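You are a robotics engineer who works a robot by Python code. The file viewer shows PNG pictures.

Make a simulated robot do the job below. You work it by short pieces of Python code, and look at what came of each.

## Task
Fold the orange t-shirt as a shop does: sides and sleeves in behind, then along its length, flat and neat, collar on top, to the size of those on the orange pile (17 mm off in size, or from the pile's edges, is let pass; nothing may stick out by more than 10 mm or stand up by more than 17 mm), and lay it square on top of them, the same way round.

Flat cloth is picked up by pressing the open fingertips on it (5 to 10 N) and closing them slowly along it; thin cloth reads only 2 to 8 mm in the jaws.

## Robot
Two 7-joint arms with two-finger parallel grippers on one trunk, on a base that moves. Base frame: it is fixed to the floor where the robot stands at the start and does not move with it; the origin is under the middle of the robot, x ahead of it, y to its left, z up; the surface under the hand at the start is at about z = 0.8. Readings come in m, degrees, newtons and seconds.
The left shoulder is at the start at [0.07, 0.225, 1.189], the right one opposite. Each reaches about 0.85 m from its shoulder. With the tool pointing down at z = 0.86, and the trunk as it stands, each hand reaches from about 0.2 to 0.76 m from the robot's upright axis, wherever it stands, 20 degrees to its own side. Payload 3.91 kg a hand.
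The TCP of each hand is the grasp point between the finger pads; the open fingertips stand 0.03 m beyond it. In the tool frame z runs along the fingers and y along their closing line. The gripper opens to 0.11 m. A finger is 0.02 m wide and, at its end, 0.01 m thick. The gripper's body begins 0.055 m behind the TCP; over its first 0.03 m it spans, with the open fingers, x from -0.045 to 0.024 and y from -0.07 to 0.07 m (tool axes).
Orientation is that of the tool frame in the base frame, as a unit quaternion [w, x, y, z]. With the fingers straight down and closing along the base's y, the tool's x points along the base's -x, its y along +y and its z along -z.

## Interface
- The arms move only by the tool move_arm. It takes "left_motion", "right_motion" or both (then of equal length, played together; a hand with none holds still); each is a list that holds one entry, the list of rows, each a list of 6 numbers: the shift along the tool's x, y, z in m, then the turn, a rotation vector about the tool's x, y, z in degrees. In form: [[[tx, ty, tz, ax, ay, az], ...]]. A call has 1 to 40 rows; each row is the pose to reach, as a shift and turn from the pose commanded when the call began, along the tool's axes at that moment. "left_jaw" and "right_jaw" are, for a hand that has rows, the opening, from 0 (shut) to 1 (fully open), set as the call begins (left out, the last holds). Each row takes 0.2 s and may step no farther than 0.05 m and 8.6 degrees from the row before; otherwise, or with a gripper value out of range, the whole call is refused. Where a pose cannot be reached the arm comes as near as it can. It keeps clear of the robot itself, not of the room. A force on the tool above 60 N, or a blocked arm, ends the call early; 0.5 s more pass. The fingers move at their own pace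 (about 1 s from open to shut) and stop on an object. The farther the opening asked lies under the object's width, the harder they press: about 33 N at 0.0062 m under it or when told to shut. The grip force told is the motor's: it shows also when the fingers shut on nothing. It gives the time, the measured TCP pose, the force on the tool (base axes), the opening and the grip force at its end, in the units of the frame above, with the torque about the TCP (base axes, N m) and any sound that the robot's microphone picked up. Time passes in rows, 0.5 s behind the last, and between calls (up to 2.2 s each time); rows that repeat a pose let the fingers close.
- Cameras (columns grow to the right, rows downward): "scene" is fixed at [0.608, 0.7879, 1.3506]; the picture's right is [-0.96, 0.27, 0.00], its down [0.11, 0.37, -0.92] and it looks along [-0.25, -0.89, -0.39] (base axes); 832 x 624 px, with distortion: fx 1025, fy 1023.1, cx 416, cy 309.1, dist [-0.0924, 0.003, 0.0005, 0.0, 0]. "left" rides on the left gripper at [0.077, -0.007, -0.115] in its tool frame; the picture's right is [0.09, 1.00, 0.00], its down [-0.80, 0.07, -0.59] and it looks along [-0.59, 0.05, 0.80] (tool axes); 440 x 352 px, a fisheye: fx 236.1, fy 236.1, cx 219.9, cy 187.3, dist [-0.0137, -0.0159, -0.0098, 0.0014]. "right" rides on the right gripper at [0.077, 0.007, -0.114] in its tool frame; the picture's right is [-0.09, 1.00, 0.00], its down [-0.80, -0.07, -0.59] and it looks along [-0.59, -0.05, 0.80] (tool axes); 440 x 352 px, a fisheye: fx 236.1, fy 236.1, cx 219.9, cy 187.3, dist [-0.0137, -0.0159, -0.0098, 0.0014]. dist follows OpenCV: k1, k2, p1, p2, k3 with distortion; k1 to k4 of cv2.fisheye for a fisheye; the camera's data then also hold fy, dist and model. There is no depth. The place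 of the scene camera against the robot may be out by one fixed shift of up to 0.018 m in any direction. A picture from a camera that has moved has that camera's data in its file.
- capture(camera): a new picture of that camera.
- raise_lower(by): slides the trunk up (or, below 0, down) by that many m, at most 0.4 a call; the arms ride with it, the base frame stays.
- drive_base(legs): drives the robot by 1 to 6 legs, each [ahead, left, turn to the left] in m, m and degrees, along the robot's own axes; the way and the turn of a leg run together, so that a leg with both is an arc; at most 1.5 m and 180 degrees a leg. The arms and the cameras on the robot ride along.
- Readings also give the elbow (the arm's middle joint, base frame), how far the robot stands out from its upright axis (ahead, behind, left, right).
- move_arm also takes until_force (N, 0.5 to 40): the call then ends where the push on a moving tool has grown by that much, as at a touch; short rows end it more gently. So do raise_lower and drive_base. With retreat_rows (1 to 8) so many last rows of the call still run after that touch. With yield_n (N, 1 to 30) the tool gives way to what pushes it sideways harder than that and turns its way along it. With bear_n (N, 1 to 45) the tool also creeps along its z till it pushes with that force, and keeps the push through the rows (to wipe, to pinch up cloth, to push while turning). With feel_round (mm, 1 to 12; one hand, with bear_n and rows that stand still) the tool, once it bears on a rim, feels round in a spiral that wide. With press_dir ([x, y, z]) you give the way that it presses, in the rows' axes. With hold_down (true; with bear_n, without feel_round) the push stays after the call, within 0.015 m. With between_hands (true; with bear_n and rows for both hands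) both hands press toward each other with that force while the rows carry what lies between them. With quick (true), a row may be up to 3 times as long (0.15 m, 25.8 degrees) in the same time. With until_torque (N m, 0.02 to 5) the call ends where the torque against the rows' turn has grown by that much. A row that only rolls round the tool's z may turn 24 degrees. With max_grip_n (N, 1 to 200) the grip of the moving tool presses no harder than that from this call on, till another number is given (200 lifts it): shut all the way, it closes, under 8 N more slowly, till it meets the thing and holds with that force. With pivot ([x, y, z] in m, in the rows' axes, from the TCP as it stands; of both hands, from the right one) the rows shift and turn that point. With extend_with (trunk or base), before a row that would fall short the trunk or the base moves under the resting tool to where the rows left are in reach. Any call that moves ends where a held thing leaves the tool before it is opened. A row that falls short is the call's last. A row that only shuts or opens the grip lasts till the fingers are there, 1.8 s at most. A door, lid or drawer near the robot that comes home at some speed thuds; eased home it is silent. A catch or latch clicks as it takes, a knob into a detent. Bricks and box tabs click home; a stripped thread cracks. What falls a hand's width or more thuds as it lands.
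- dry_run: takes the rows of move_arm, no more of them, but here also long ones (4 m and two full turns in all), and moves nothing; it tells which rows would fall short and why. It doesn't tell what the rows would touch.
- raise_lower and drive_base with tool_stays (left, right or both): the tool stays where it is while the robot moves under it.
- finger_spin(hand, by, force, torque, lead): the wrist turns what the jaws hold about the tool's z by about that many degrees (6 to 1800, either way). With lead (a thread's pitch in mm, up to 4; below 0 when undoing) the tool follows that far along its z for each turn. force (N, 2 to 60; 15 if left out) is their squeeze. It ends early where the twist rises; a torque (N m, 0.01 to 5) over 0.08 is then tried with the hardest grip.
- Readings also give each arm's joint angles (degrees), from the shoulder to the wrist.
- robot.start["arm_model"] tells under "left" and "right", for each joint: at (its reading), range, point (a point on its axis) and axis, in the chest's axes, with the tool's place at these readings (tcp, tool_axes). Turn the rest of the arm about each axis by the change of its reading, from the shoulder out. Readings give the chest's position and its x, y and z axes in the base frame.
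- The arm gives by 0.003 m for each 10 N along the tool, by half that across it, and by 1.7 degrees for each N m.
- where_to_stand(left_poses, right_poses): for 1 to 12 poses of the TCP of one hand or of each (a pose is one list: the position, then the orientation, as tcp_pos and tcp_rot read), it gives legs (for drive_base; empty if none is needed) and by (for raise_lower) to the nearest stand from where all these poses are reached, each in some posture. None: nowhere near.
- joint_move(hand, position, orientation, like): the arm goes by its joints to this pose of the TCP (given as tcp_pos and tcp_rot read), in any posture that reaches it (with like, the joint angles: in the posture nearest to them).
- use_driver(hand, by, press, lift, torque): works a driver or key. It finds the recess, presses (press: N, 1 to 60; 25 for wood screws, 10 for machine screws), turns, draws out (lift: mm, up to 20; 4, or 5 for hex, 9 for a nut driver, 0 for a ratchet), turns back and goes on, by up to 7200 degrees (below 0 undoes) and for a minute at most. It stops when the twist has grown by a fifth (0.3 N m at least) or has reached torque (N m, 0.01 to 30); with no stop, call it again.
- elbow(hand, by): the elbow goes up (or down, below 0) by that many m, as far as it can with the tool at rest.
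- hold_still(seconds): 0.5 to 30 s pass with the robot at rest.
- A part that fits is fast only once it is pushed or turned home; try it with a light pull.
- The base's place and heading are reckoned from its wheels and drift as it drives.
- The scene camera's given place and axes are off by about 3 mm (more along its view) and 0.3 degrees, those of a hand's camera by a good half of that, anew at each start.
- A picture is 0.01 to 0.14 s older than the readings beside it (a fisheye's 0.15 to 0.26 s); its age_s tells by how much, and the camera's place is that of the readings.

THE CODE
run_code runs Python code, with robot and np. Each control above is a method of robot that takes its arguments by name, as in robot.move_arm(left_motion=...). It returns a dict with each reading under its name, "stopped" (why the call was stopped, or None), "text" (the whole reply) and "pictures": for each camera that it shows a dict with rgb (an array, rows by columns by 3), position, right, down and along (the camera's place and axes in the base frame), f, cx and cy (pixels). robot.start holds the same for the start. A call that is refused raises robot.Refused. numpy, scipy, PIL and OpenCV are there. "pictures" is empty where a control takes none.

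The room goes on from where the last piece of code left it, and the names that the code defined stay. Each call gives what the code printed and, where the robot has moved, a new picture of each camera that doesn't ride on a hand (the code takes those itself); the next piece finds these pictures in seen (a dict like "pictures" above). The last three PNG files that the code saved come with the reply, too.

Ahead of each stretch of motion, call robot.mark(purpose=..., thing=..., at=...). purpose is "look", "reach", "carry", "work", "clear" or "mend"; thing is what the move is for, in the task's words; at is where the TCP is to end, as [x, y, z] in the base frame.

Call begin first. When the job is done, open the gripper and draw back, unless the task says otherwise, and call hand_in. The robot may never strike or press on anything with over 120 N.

Request:
begin()

```text
The code runs in /workdir/runs/start0.
t: 0.0
left_tcp_pos: [0.5104, 0.0387, 1.0824]
left_tcp_rot: [0.003, 0.002, 1.0, 0.0]
left_contact_force: [0.0, 0.0, 0.0]
left_ft_torque: [0.0, 0.0, 0.0]
left_finger_gap: 0.1101
left_grasp_force: 0.1
left_joint angles: [130.6, 13.2, -116.6, 88.1, -74.9, 39.0, 161.0]
left_elbow: [0.301, 0.276, 1.375]
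right_tcp_pos: [0.4056, -0.3477, 1.0853]
right_tcp_rot: [0.001, 0.0, 1.0, -0.003]
right_contact_force: [0.0, 0.0, 0.0]
right_ft_torque: [0.0, 0.0, 0.0]
right_finger_gap: 0.1101
right_grasp_force: 0.2
right_joint angles: [-6.8, 133.0, 17.1, 118.7, -72.1, 38.9, 134.6]
right_elbow: [0.114, -0.44, 1.394]
trunk travel left (down, up): [-0.684, 0.256]
robot x, y, heading: [-0.0001, 0.0014, 0.1]
stands out: [0.56, 0.26, 0.34, 0.53]
chest position: [0.0133, -0.0104, 1.1896]
chest axes: [[0.9999, 0.0001, -0.0112], [0.0, 1.0, 0.0088], [0.0112, -0.0088, 0.9999]]
at 0 s; pictures: scene
```

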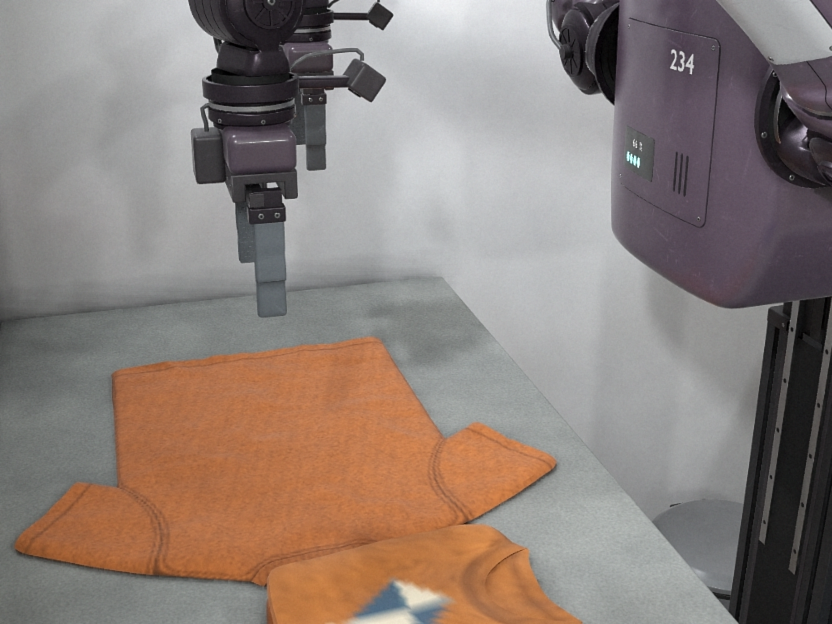

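```python
import numpy as np, cv2
from PIL import Image
print(robot.start.keys())
pics={}
for c in ['scene','left','right']:
    r=robot.capture(camera=c)
    p=r['pictures'][c]; pics[c]=p
    print(c,{k:v for k,v in p.items() if k!='rgb'})
    im=Image.fromarray(p['rgb'])
    if c!='scene': im=im.resize((1320,1056),Image.LANCZOS)
    else: im=im.resize((1664,1248),Image.LANCZOS)
    im.save(f'{c}0.png')
print(r['text'])
print(robot.start['arm_model'])
```

```text
dict_keys(['stopped', 'text', 't', 'left_tcp_pos', 'left_tcp_rot', 'left_contact_force', 'left_ft_torque', 'left_finger_gap', 'left_grasp_force', 'left_joint angles', 'left_elbow', 'right_tcp_pos', 'right_tcp_rot', 'right_contact_force', 'right_ft_torque', 'right_finger_gap', 'right_grasp_force', 'right_joint angles', 'right_elbow', 'trunk travel left (down, up)', 'robot x, y, heading', 'stands out', 'chest position', 'chest axes', 'pictures', 'arm_model'])
scene {'position': array([0.608 , 0.7879, 1.3506]), 'right': array([-0.9623,  0.2719,  0.    ]), 'down': array([ 0.1052,  0.3725, -0.922 ]), 'along': array([-0.2507, -0.8873, -0.3871]), 'f': 1025.0, 'cx': 416.0, 'cy': 309.1, 'fy': 1023.1, 'dist': array([-0.0924,  0.003 ,  0.0005,  0.    ,  0.    ]), 'model': 'radial', 'age_s': 0.108}
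left {'position': array([0.4315, 0.0324, 1.1966]), 'right': array([-0.0834,  0.9965, -0.0016]), 'down': array([0.7977, 0.0678, 0.5993]), 'along': array([ 0.5972,  0.0487, -0.8006]), 'f': 236.1, 'cx': 219.9, 'cy': 187.3, 'fy': 236.1, 'dist': array([-0.0137, -0.0159, -0.0098,  0.0014]), 'model': 'fisheye', 'age_s': 0.203}
right {'position': array([ 0.3286, -0.34  ,  1.1997]), 'right': array([ 0.0891,  0.996 , -0.006 ]), 'down': array([ 0.8004, -0.068 ,  0.5956]), 'along': array([ 0.5928, -0.0578, -0.8034]), 'f': 236.1, 'cx': 219.9, 'cy': 187.3, 'fy': 236.1, 'dist': array([-0.0137, -0.0159, -0.0098,  0.0014]), 'model': 'fisheye', 'age_s': 0.161}
taken
{'left': {'at': [130.58, 13.2, -116.58, 88.14, -74.87, 38.96, 160.96], 'range': [[-66.0, 170.0], [-23.0, 147.0], [-147.0, 147.0], [2.0, 144.0], [-84.0, 84.0], [-115.0, 115.0], [-172.0, 172.0]], 'point': [[0.0568, 0.1654, -0.0015], [0.0568, 0.2354, -0.0021], [0.1227, 0.2565, 0.0554], [0.2854, 0.2881, 0.1858], [0.4343, 0.047, 0.1493], [0.4806, 0.0612, 0.092], [0.4822, 0.0602, 0.0371]], 'axis': [[-0.0001, -1.0, 0.0088], [-0.6589, 0.0067, 0.7522], [-0.7324, -0.2339, -0.6395], [0.5125, 0.4291, -0.7438], [-0.7174, -0.2621, -0.6455], [-0.3218, 0.9464, -0.0267], [-0.0293, 0.0182, 0.9994]], 'slides': [False, False, False, False, False, False, False], 'tcp': [0.4862, 0.0577, -0.0978], 'tool_axes': [[-0.9996, 0.0039, -0.0294], [0.0045, 0.9998, -0.0181], [0.0293, -0.0182, -0.9994]]}, 'right': {'at': [-6.84, 132.99, 17.13, 118.65, -72.08, 38.86, 134.61], 'range': [[-66.0, 170.0], [-23.0, 147.0], [-147.0, 147.0], [2.0, 144.0], [-84.0, 84.0], [-115.0, 115.0], [-172.0, 172.0]], 'point': [[0.0567, -0.1446, 0.0012], [0.0567, -0.2146, 0.0018], [0.0633, -0.2798, 0.0634], [0.0983, -0.4282, 0.2093], [0.3423, -0.2894, 0.1561], [0.3767, -0.3242, 0.0993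], [0.378, -0.3255, 0.0444]], 'axis': [[-0.0001, -1.0, 0.0088], [-0.9942, 0.001, 0.108], [0.0736, -0.7255, 0.6843], [-0.2173, 0.658, 0.721], [0.5313, -0.5399, 0.6528], [0.7123, 0.7019, 0.0009], [0.0239, -0.023, -0.9994]], 'slides': [False, False, False, False, False, False, False], 'tcp': [0.3812, -0.3286, -0.0906], 'tool_axes': [[-0.9997, 0.0002, -0.0239], [0.0008, 0.9997, -0.023], [0.0239, -0.023, -0.9994]]}}
at 0 s; pictures: scene0.png, left0.png, right0.png
```

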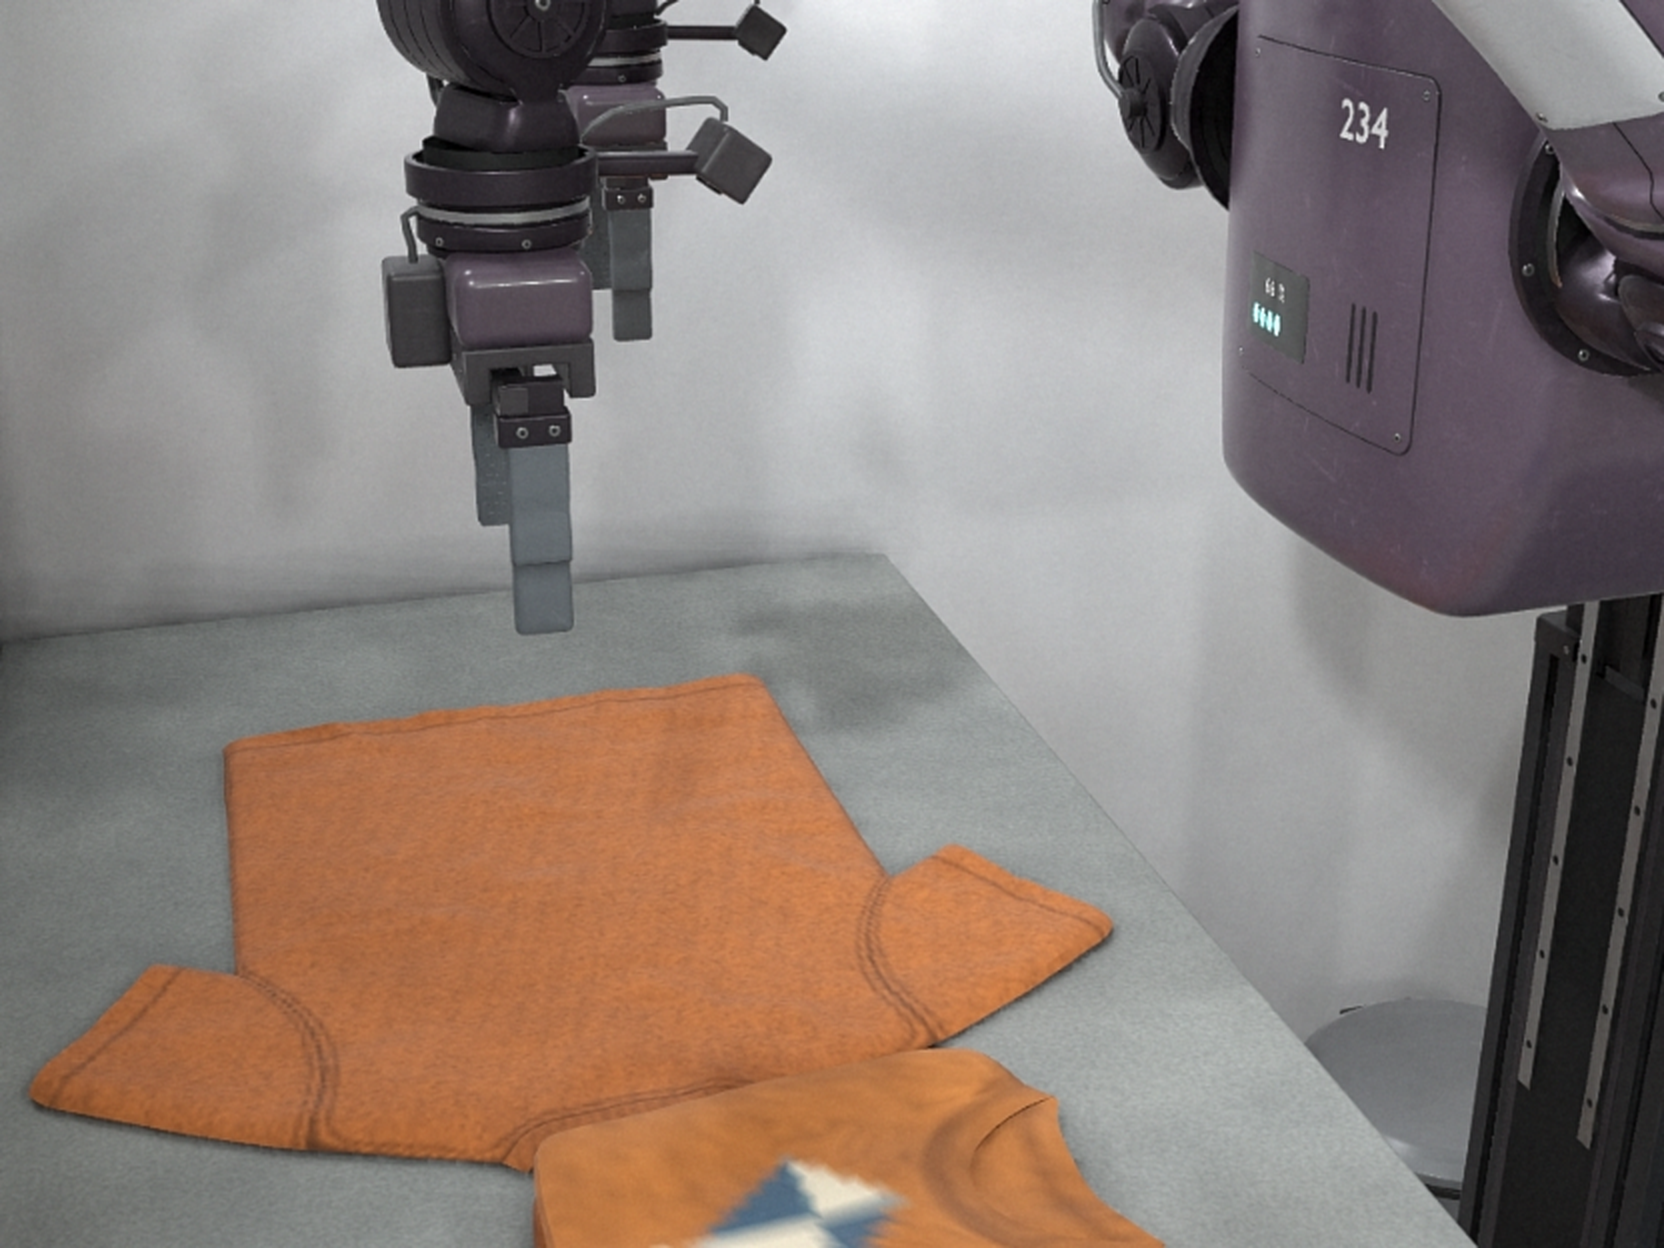

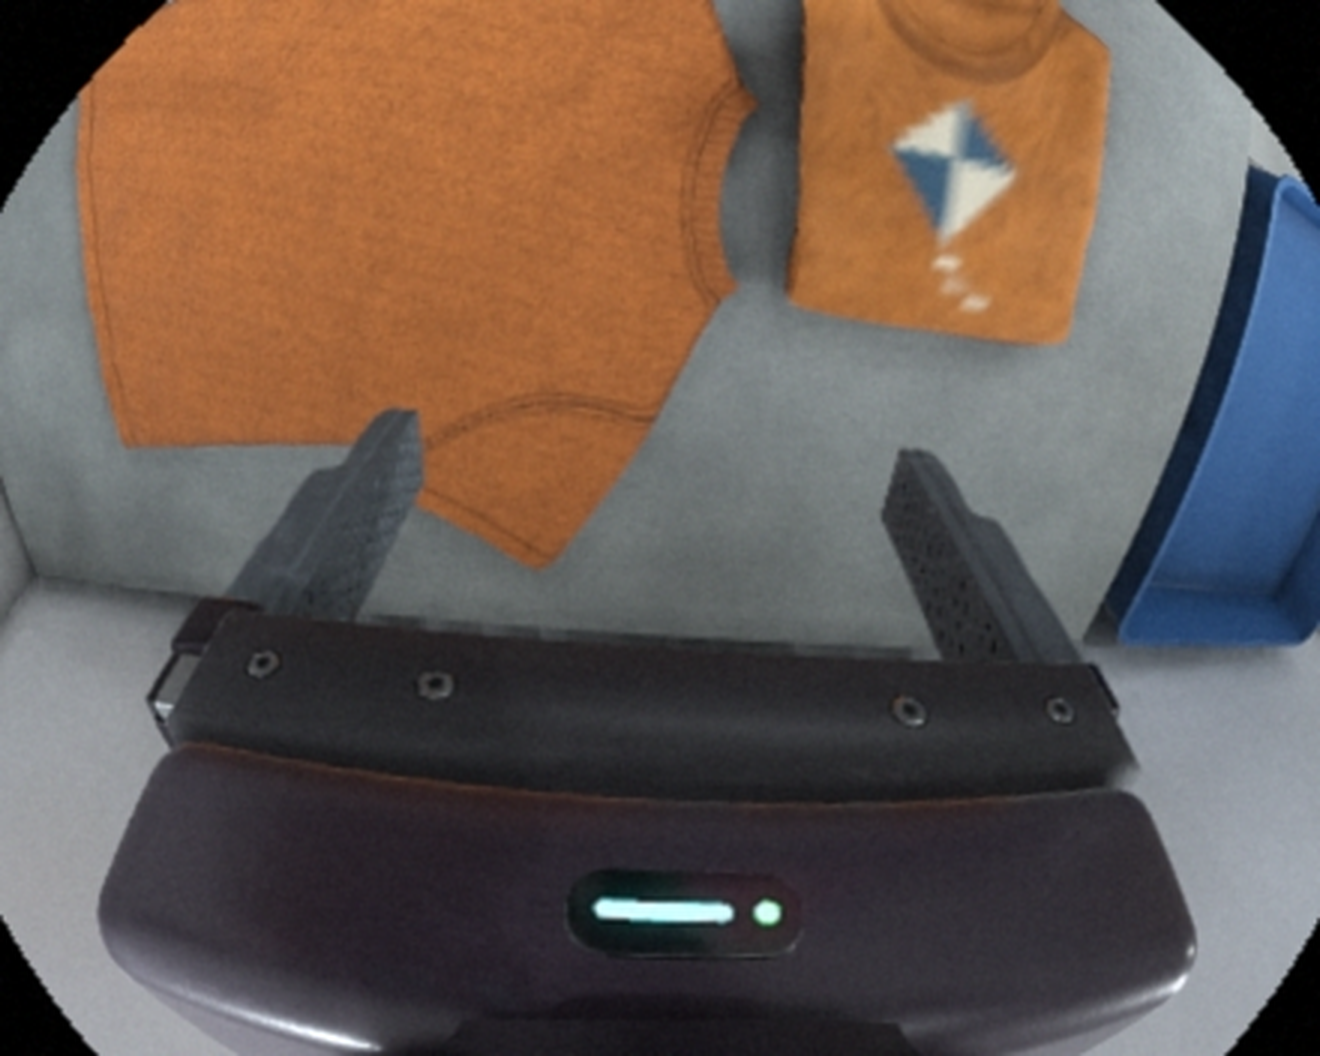

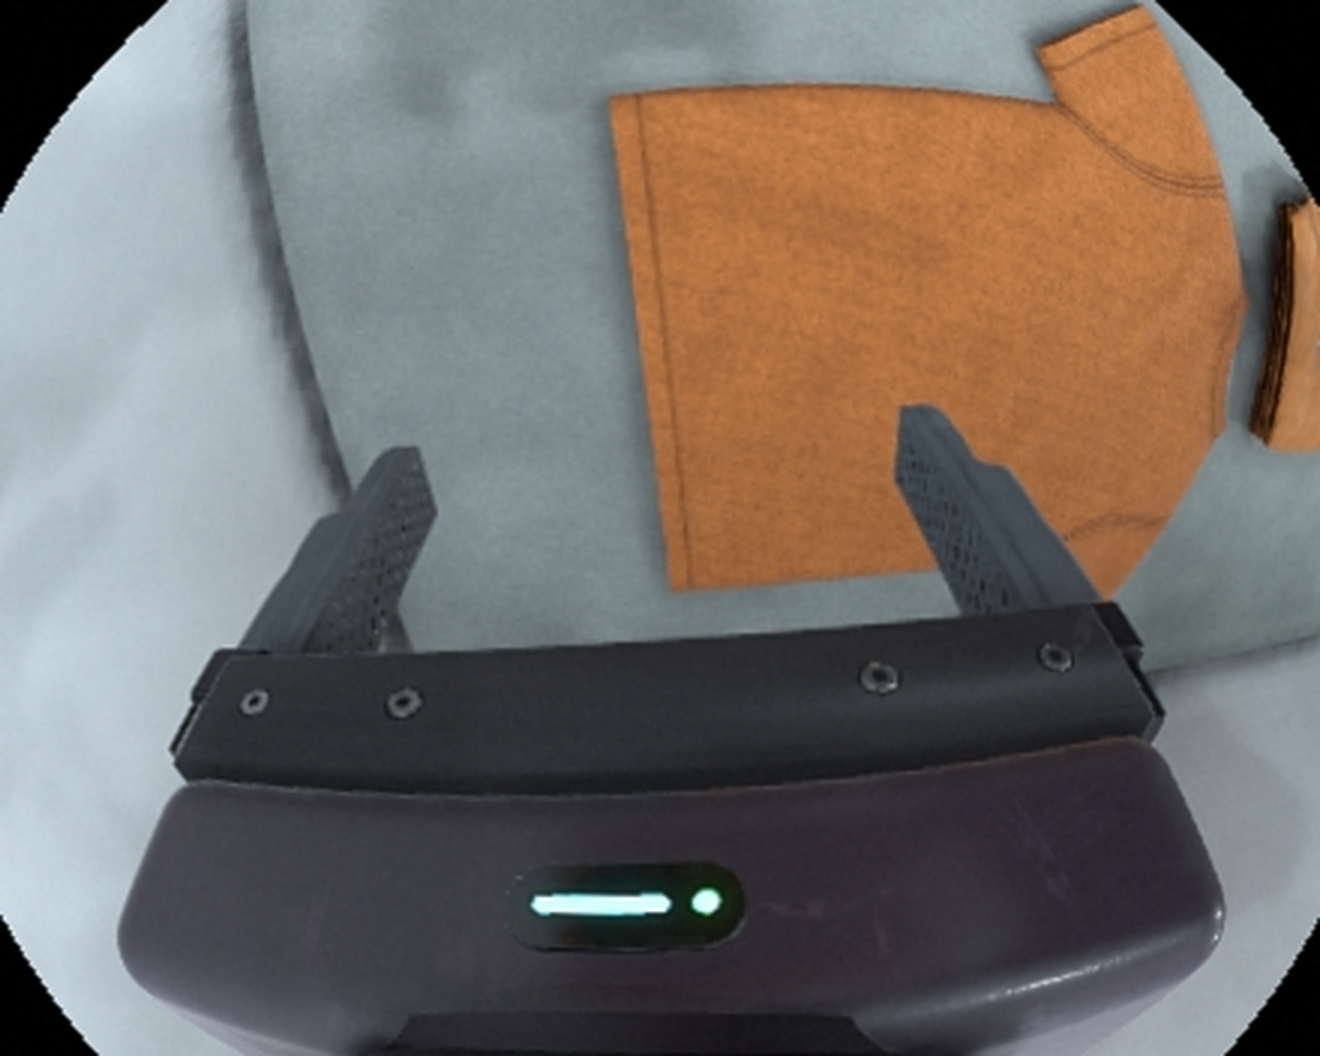

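```python
def project(p,P):
    P=np.asarray(P,float); sh=P.shape[:-1]; P=P.reshape(-1,3)
    d=P-p['position']
    X=d@p['right'];Y=d@p['down'];Z=d@p['along']
    k=p['dist']
    if p['model']=='fisheye':
        r=np.hypot(X,Y)+1e-12; th=np.arctan2(r,Z)
        thd=th*(1+k[0]*th**2+k[1]*th**4+k[2]*th**6+k[3]*th**8)
        u=p['f']*thd*X/r+p['cx']; v=p['fy']*thd*Y/r+p['cy']
        bad=th>1.3
    else:
        x=X/Z;y=Y/Z;r2=x*x+y*y
        s=1+k[0]*r2+k[1]*r2**2+k[4]*r2**3
        xd=x*s+2*k[2]*x*y+k[3]*(r2+2*x*x); yd=y*s+k[2]*(r2+2*y*y)+2*k[3]*x*y
        u=p['f']*xd+p['cx']; v=p['fy']*yd+p['cy']; bad=(Z<=0)|(r2>1)
    u[bad]=-1e4;v[bad]=-1e4
    return np.stack([u,v],-1).reshape(sh+(2,))
def ray(p,uv):
    K=np.array([[p['f'],0,p['cx']],[0,p['fy'],p['cy']],[0,0,1.]])
    a=np.array(uv,float).reshape(-1,1,2)
    if p['model']=='fisheye': n=cv2.fisheye.undistortPoints(a,K,np.array(p['dist'],float))
    else: n=cv2.undistortPoints(a,K,np.array(p['dist'],float))
    n=n.reshape(-1,2)
    d=n[:,:1]*p['right']+n[:,1:]*p['down']+p['along']
    return d/np.linalg.norm(d,axis=1,keepdims=True)
def onz(p,uv,z=0.8):
    d=ray(p,uv); t=(z-p['position'][2])/d[:,2]
    return p['position']+d*t[:,None]
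def tri(obs):
    A=np.zeros((3,3));b=np.zeros(3);L=[]
    for p,uv in obs:
        d=ray(p,uv)[0];M=np.eye(3)-np.outer(d,d);A+=M;b+=M@p['position'];L.append((M,p['position']))
    X=np.linalg.solve(A,b)
    return X,[round(float(np.linalg.norm(M@(X-o))),4) for M,o in L]
def ortho(p,z=0.8,xr=(0.15,0.95),yr=(-0.6,0.6),s=1200,grid=0.05,name=None):
    # picture: up=+x, left=+y
    H=int((xr[1]-xr[0])*s);W=int((yr[1]-yr[0])*s)
    xs=xr[1]-np.arange(H)/s; ys=yr[1]-np.arange(W)/s
    X,Y=np.meshgrid(xs,ys,indexing='ij')
    uv=project(p,np.stack([X,Y,np.full_like(X,z)],-1)).astype(np.float32)
    im=cv2.remap(p['rgb'],uv[...,0],uv[...,1],cv2.INTER_CUBIC)
    if grid:
        ov=im.copy()
        for x in np.arange(np.ceil(xr[0]/grid)*grid,xr[1],grid):
            r=int(round((xr[1]-x)*s)); cv2.line(ov,(0,r),(W,r),(255,255,255),1); cv2.putText(im,f'{x:.2f}',(2,r-2),0,0.45,(255,255,0),1);cv2.putText(ov,f'{x:.2f}',(2,r-2),0,0.45,(255,255,0),1)
        for y in np.arange(np.ceil(yr[0]/grid)*grid,yr[1],grid):
            c=int(round((yr[1]-y)*s)); cv2.line(ov,(c,0),(c,H),(255,255,255),1); cv2.putText(im,f'{y:.2f}',(c+2,12),0,0.45,(255,255,0),1);cv2.putText(ov,f'{y:.2f}',(c+2,12),0,0.45,(255,255,0),1)
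        im=cv2.addWeighted(im,0.7,ov,0.3,0)
    if name: Image.fromarray(im).save(name)
    return im
for c in pics: ortho(pics[c],name=f'o_{c}.png')
```

```text
at 0 s; pictures: o_scene.png, o_left.png, o_right.png
```

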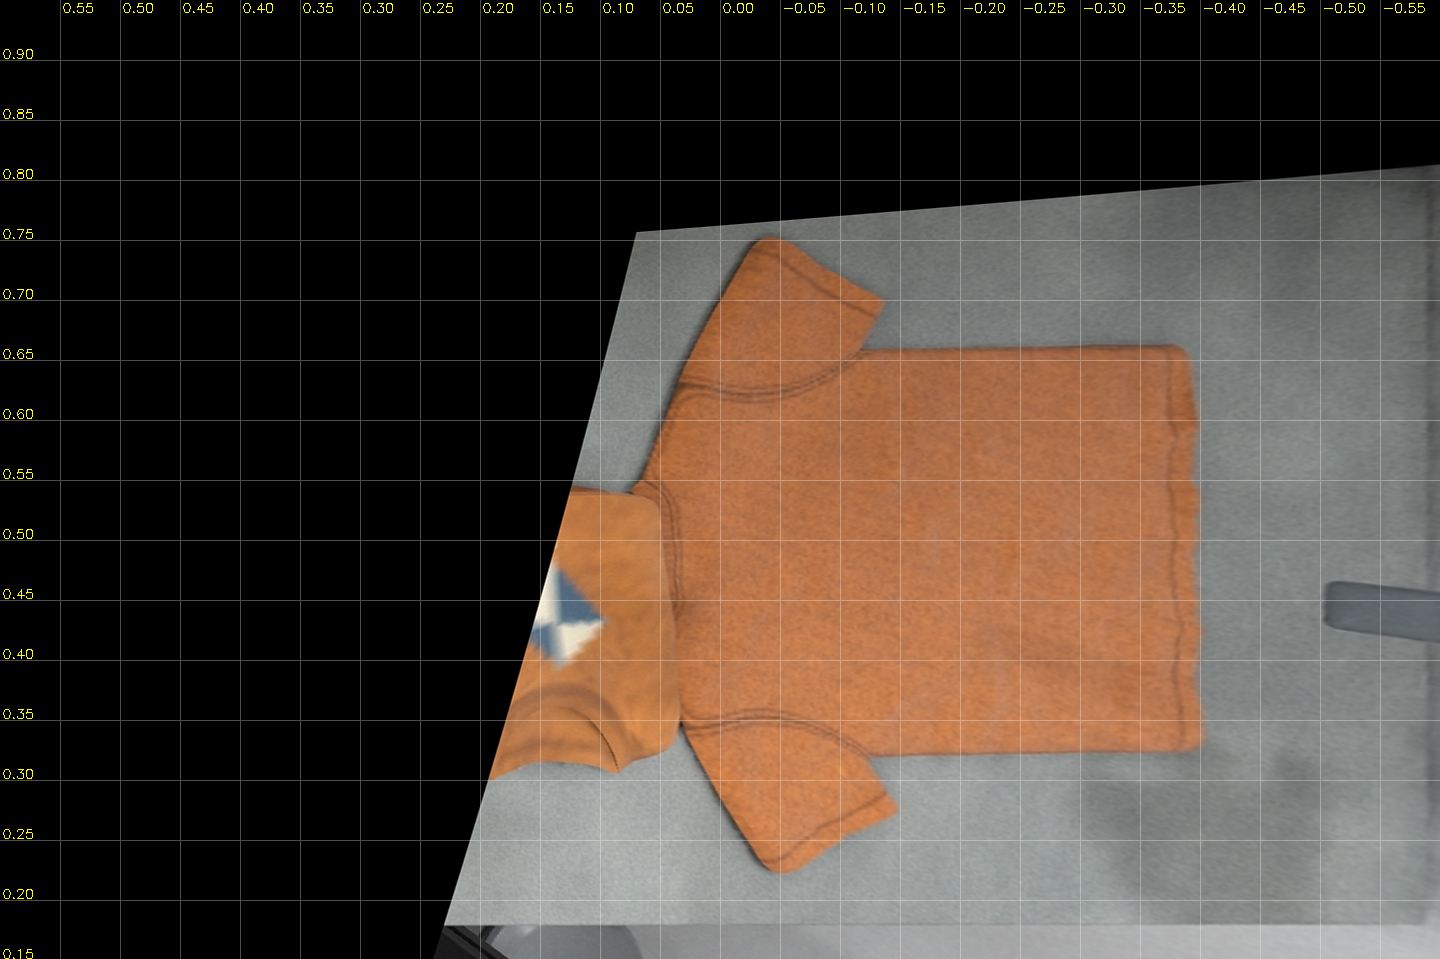

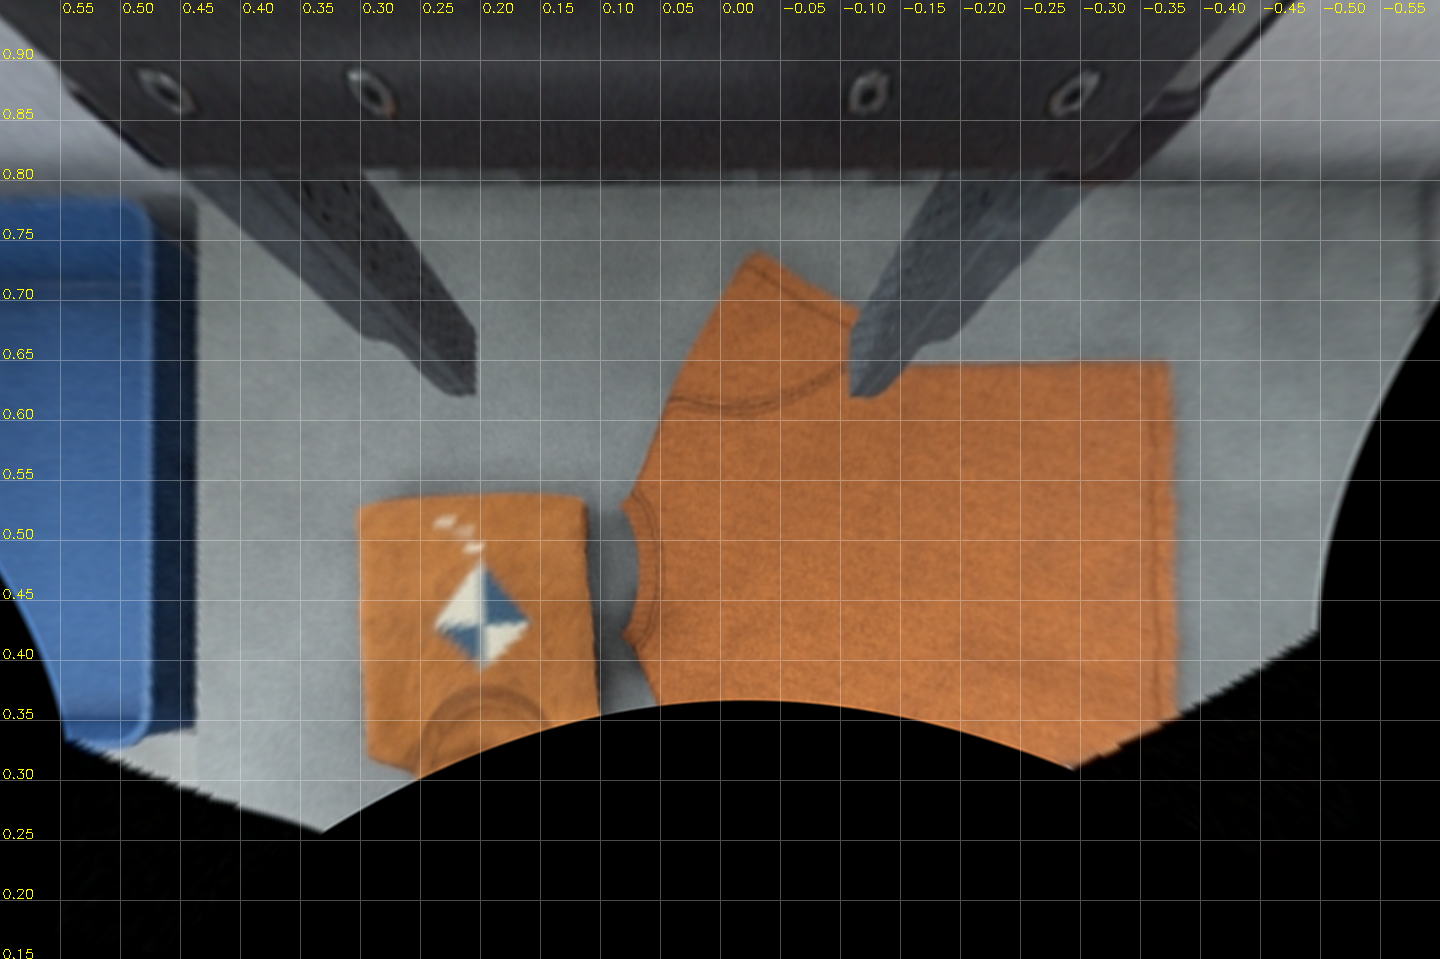

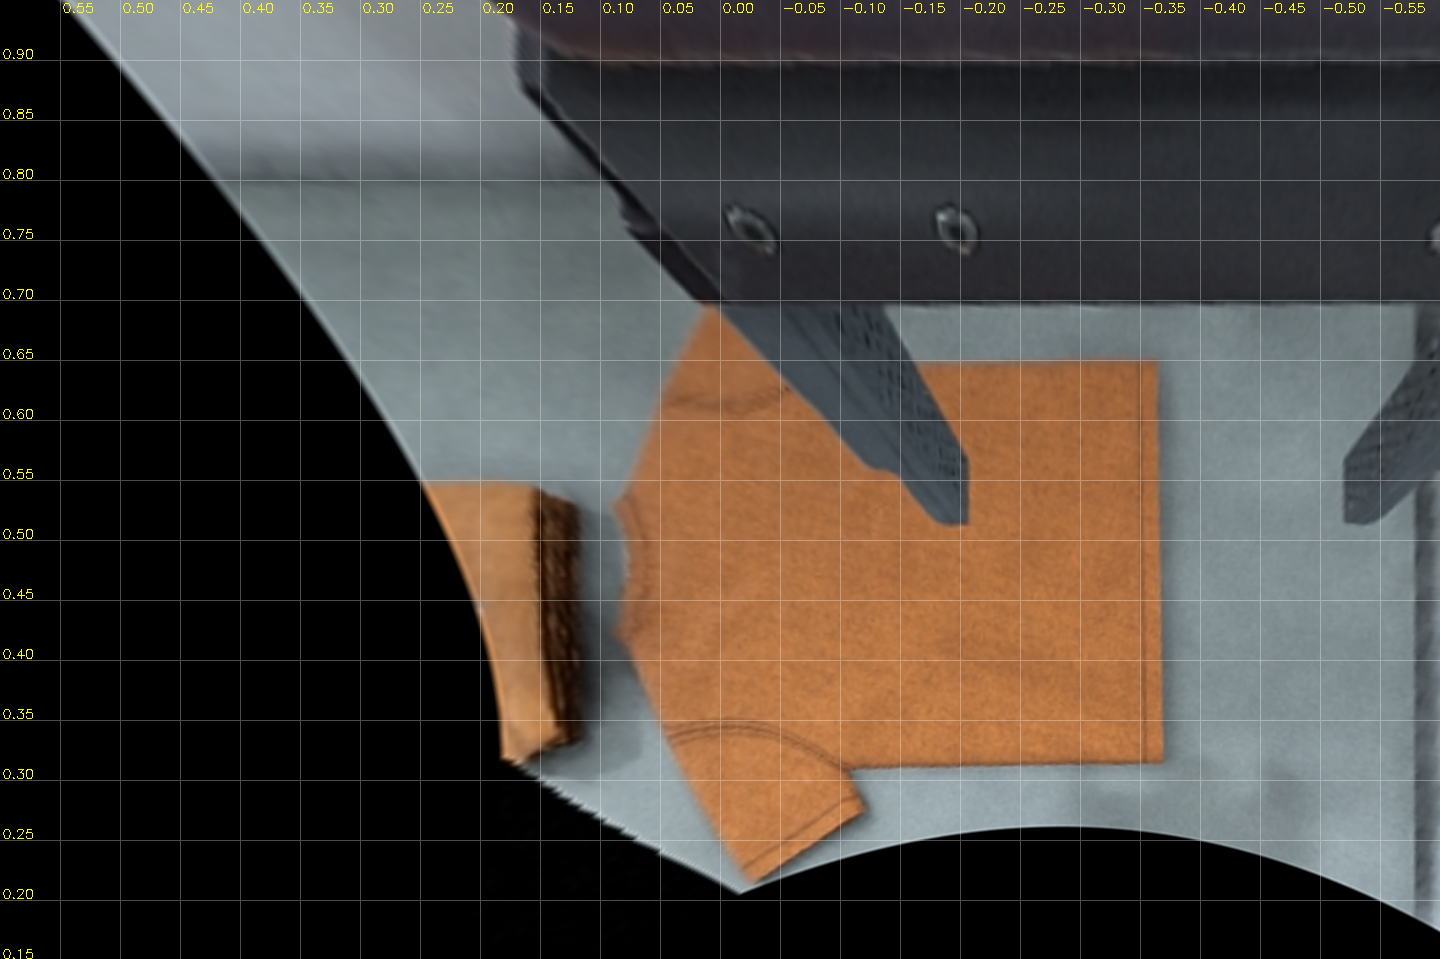

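```python
def up(u,v,s): return ((u+.5)/s-.5,(v+.5)/s-.5)
L,R,S=pics['left'],pics['right'],pics['scene']
print('hem far',tri([(L,up(124,446,3)),(R,up(672,591,3))]))
print('collar far',tri([(L,up(738,288,3)),(R,up(1226,432,3))]))
print('collar near',tri([(L,up(757,103,3)),(R,up(1249,306,3))]))
print('shoulder far',tri([(L,up(660,414,3)),(R,up(1170,517,3))]))
print('pile far right top',tri([(L,up(790,302,3)),(R,up(1268,446,3))]))
for n,a,b in [('kite top',(962,100),None),('kite right',(892,149),(790,1160)),('kite ctr',(957,158),(818,1216)),('kite top',(962,100),(906,1203))]:
    if b: print(n,tri([(L,up(*a,3)),(S,up(*b,2))]))
print('hem far',tri([(R,up(672,591,3)),(S,up(225,745,2))]))
print('hem near',tri([(R,up(610,97,3)),(S,up(760,675,2))]))
print('sleeve near',tri([(R,up(1035,48,3)),(S,up(951,843,2))]))
print('sleeve near tip',tri([(R,up(1148,3,3)),(S,up(1114,927,2))]))
print('sleeve far tip',tri([(L,up(543,572,3)),(S,up(28,1092,2))]))
# fingers in scene
for h,tcp in [('l',robot.start['left_tcp_pos']),('r',robot.start['right_tcp_pos'])]:
    t=np.array(tcp)
    for dx in(-.01,.01):
        print(h,dx,project(S,[t+[dx,0.065,-.03]])*2+.5, project(S,[t+[dx,-0.055,-.03]])*2+.5)
def crop(p,box,s,name):
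    Image.fromarray(p['rgb']).crop(box).resize(((box[2]-box[0])*s,(box[3]-box[1])*s),Image.BICUBIC).save(name)
crop(L,(220,0,400,130),8,'a.png');crop(R,(380,40,440,170),8,'b.png');crop(S,(230,480,620,624),4,'c.png')
```

```text
hem far (array([ 0.64321989, -0.36252054,  0.8088783 ]), [0.0007, 0.0007])
collar far (array([0.52815653, 0.08286795, 0.80752003]), [0.0005, 0.0005])
collar near (array([0.42143059, 0.08080672, 0.80698176]), [0.0008, 0.0008])
shoulder far (array([0.61033836, 0.04669789, 0.80473839]), [0.0013, 0.0013])
pile far right top (array([0.52334114, 0.10683823, 0.83975002]), [0.0006, 0.0006])
kite right (array([0.43847908, 0.1459595 , 0.838546  ]), [0.0055, 0.0055])
kite ctr (array([0.43572506, 0.18158877, 0.83819564]), [0.0065, 0.0065])
kite top (array([0.4013748 , 0.18036349, 0.83622427]), [0.0052, 0.0052])
hem far (array([ 0.65567861, -0.36475725,  0.80340052]), [0.0072, 0.0072])
hem near (array([ 0.32208493, -0.36886461,  0.81187684]), [0.0068, 0.0068])
sleeve near (array([ 0.27911348, -0.12884918,  0.81212756]), [0.0034, 0.0034])
sleeve near tip (array([ 0.22076718, -0.0326237 ,  0.80829691]), [0.0074, 0.0074])
sleeve far tip (array([ 0.74721357, -0.02816671,  0.80287266]), [0.0057, 0.0057])
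l -0.01 [[607.12795402 642.59146662]] [[557.31627633 532.95855492]]
l 0.01 [[552.84484903 648.51719668]] [[509.61563911 537.55962595]]
r -0.01 [[673.81698816 346.75918728]] [[633.30390581 296.20401633]]
r 0.01 [[637.76797311 349.46417645]] [[600.29164354 298.49144322]]
at 0 s; pictures: a.png, b.png, c.png
```

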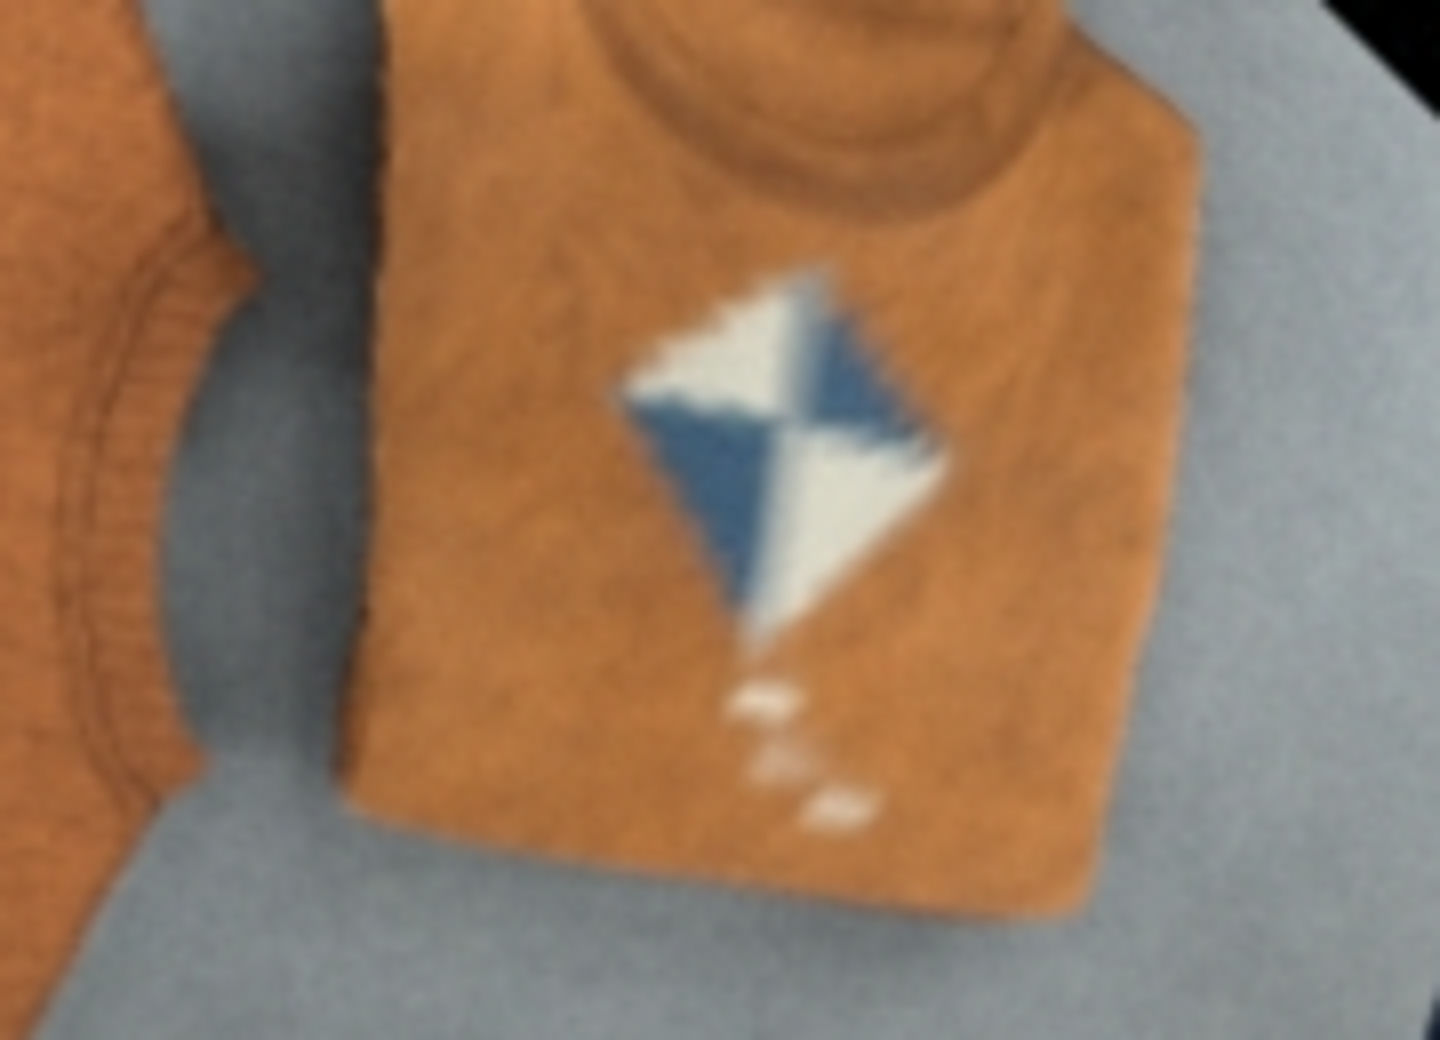

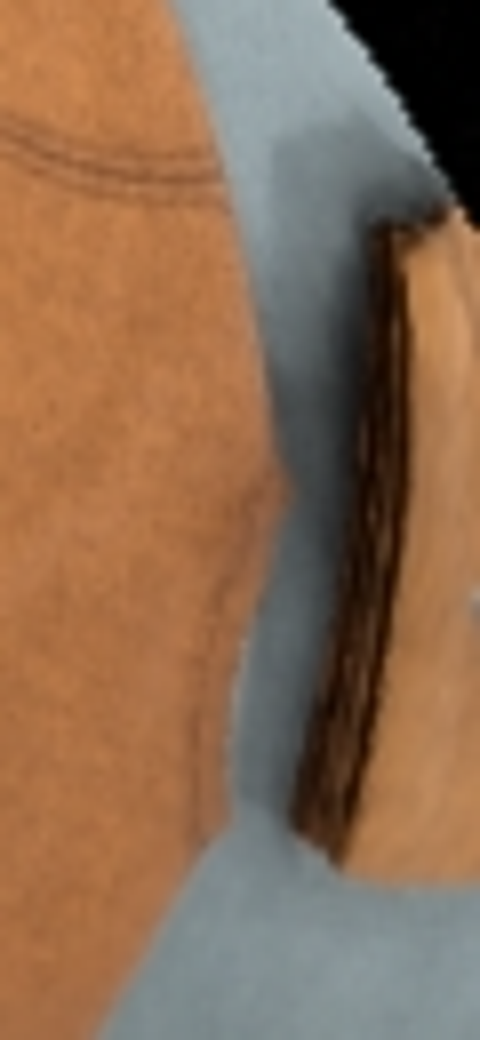

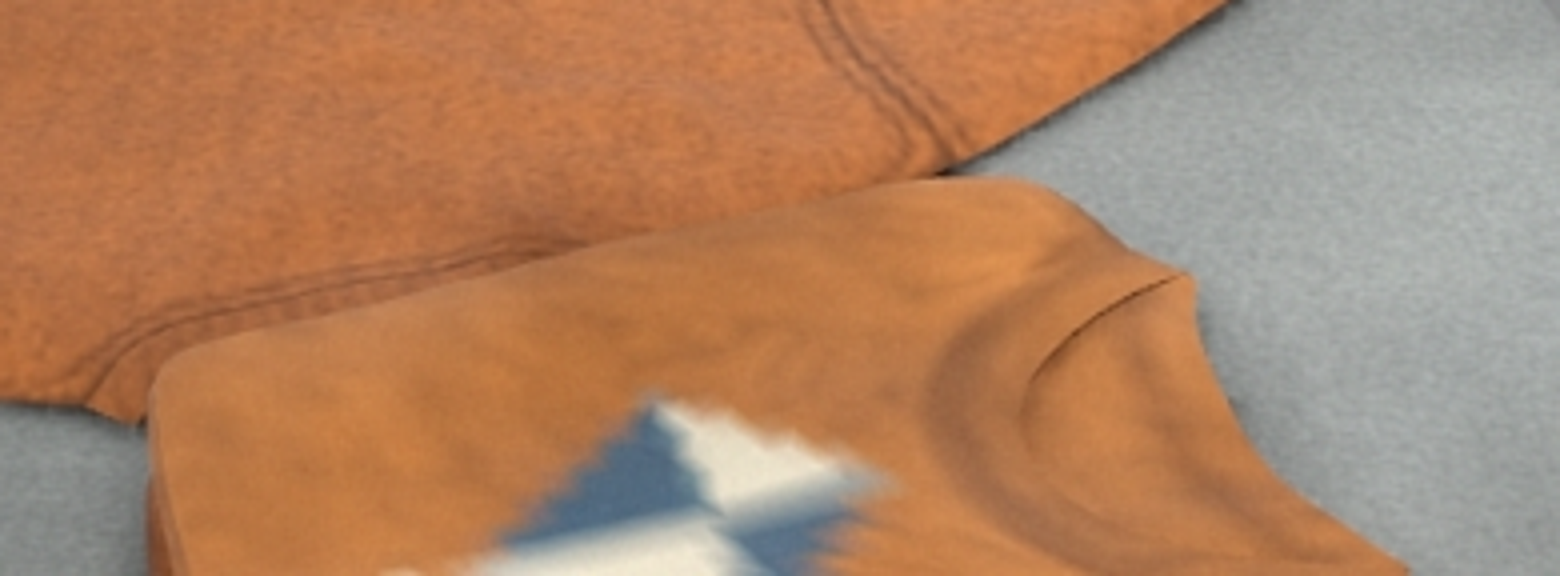

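```python
from scipy.optimize import least_squares
from scipy.spatial.transform import Rotation as Rot
def q2R(q): return Rot.from_quat([q[1],q[2],q[3],q[0]]).as_matrix()
def tool(h,v,r=None):
    r=r or robot.start
    return np.array(r[h+'_tcp_pos'])+q2R(r[h+'_tcp_rot'])@np.array(v)
ZS=0.806
pts=[(tool('left',[-.01,.065,.03]),(516,634)),(tool('left',[.01,.065,.03]),(573,631)),(tool('left',[-.01,-.055,.03]),(480,526)),
 (tool('right',[-.01,.065,.03]),(614,341)),(tool('right',[.01,.065,.03]),(652,339)),
 (onz(R,up(672,591,3),ZS)[0],(224,742)),(onz(R,up(610,97,3),ZS)[0],(762,673)),(onz(R,up(1035,48,3),ZS)[0],(951,842)),
 (onz(R,up(1148,3,3),ZS)[0],(1117,925)),(onz(L,up(543,572,3),ZS)[0],(24,1093)),(onz(L,up(738,288,3),ZS)[0],(527,1171)),
 (onz(R,up(1058,103,3),ZS)[0],(887,873)),(onz(L,up(660,414,3),ZS)[0],(312,1148))]
def adj(p,x):
    q=dict(p);M=Rot.from_rotvec(x[3:]).as_matrix()
    q['position']=p['position']+x[:3]
    for k in('right','down','along'): q[k]=M@p[k]
    return q
def res(x):
    q=adj(S,x)
    return np.r_[(project(q,np.array([a for a,b in pts]))-np.array([up(*b,2) for a,b in pts])).ravel()/1.5,x[:3]/0.015,x[3:]/0.005]
f=least_squares(res,np.zeros(6));SX=f.x;print(SX,np.round(res(SX)*1.5,1))
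S2=adj(S,SX)
for n,a,b in [('kite right',(892,149),(790,1160)),('kite ctr',(957,158),(818,1216)),('kite top',(962,100),(906,1203))]:
    print(n,tri([(L,up(*a,3)),(S2,up(*b,2))]))
a=ortho(S2,z=0.842,xr=(0.25,0.6),yr=(0.05,0.35),s=2500,grid=0.02)
b=ortho(L,z=0.842,xr=(0.25,0.6),yr=(0.05,0.35),s=2500,grid=0.02)
Image.fromarray(np.hstack([a,b])).save('a.png')
ortho(R,z=ZS,xr=(0.18,0.8),yr=(-0.45,0.15),s=2000,name='b.png')
ortho(S2,z=ZS,xr=(0.18,0.8),yr=(-0.45,0.15),s=2000,name='c.png');
```

```text
[-0.01071645 -0.00786164 -0.00818327  0.00117413  0.00299523 -0.00293481] [-0.2  2.  -0.9  0.8 -1.6  0.2 -0.7 -0.8 -1.4 -1.1  0.5 -0.4 -1.   1.9
 -3.2  4.   4.2 -0.1 -1.9 -1.2  0.1 -2.7  2.7 -0.6  3.5 -1.8 -1.1 -0.8
 -0.8  0.4  0.9 -0.9]
kite right (array([0.43267203, 0.14762764, 0.83744567]), [0.0004, 0.0004])
kite ctr (array([0.4300376 , 0.18326173, 0.83738649]), [0.0007, 0.0007])
kite top (array([0.39585084, 0.18220901, 0.83505958]), [0.0003, 0.0003])
at 0 s; pictures: a.png, b.png, c.png
```

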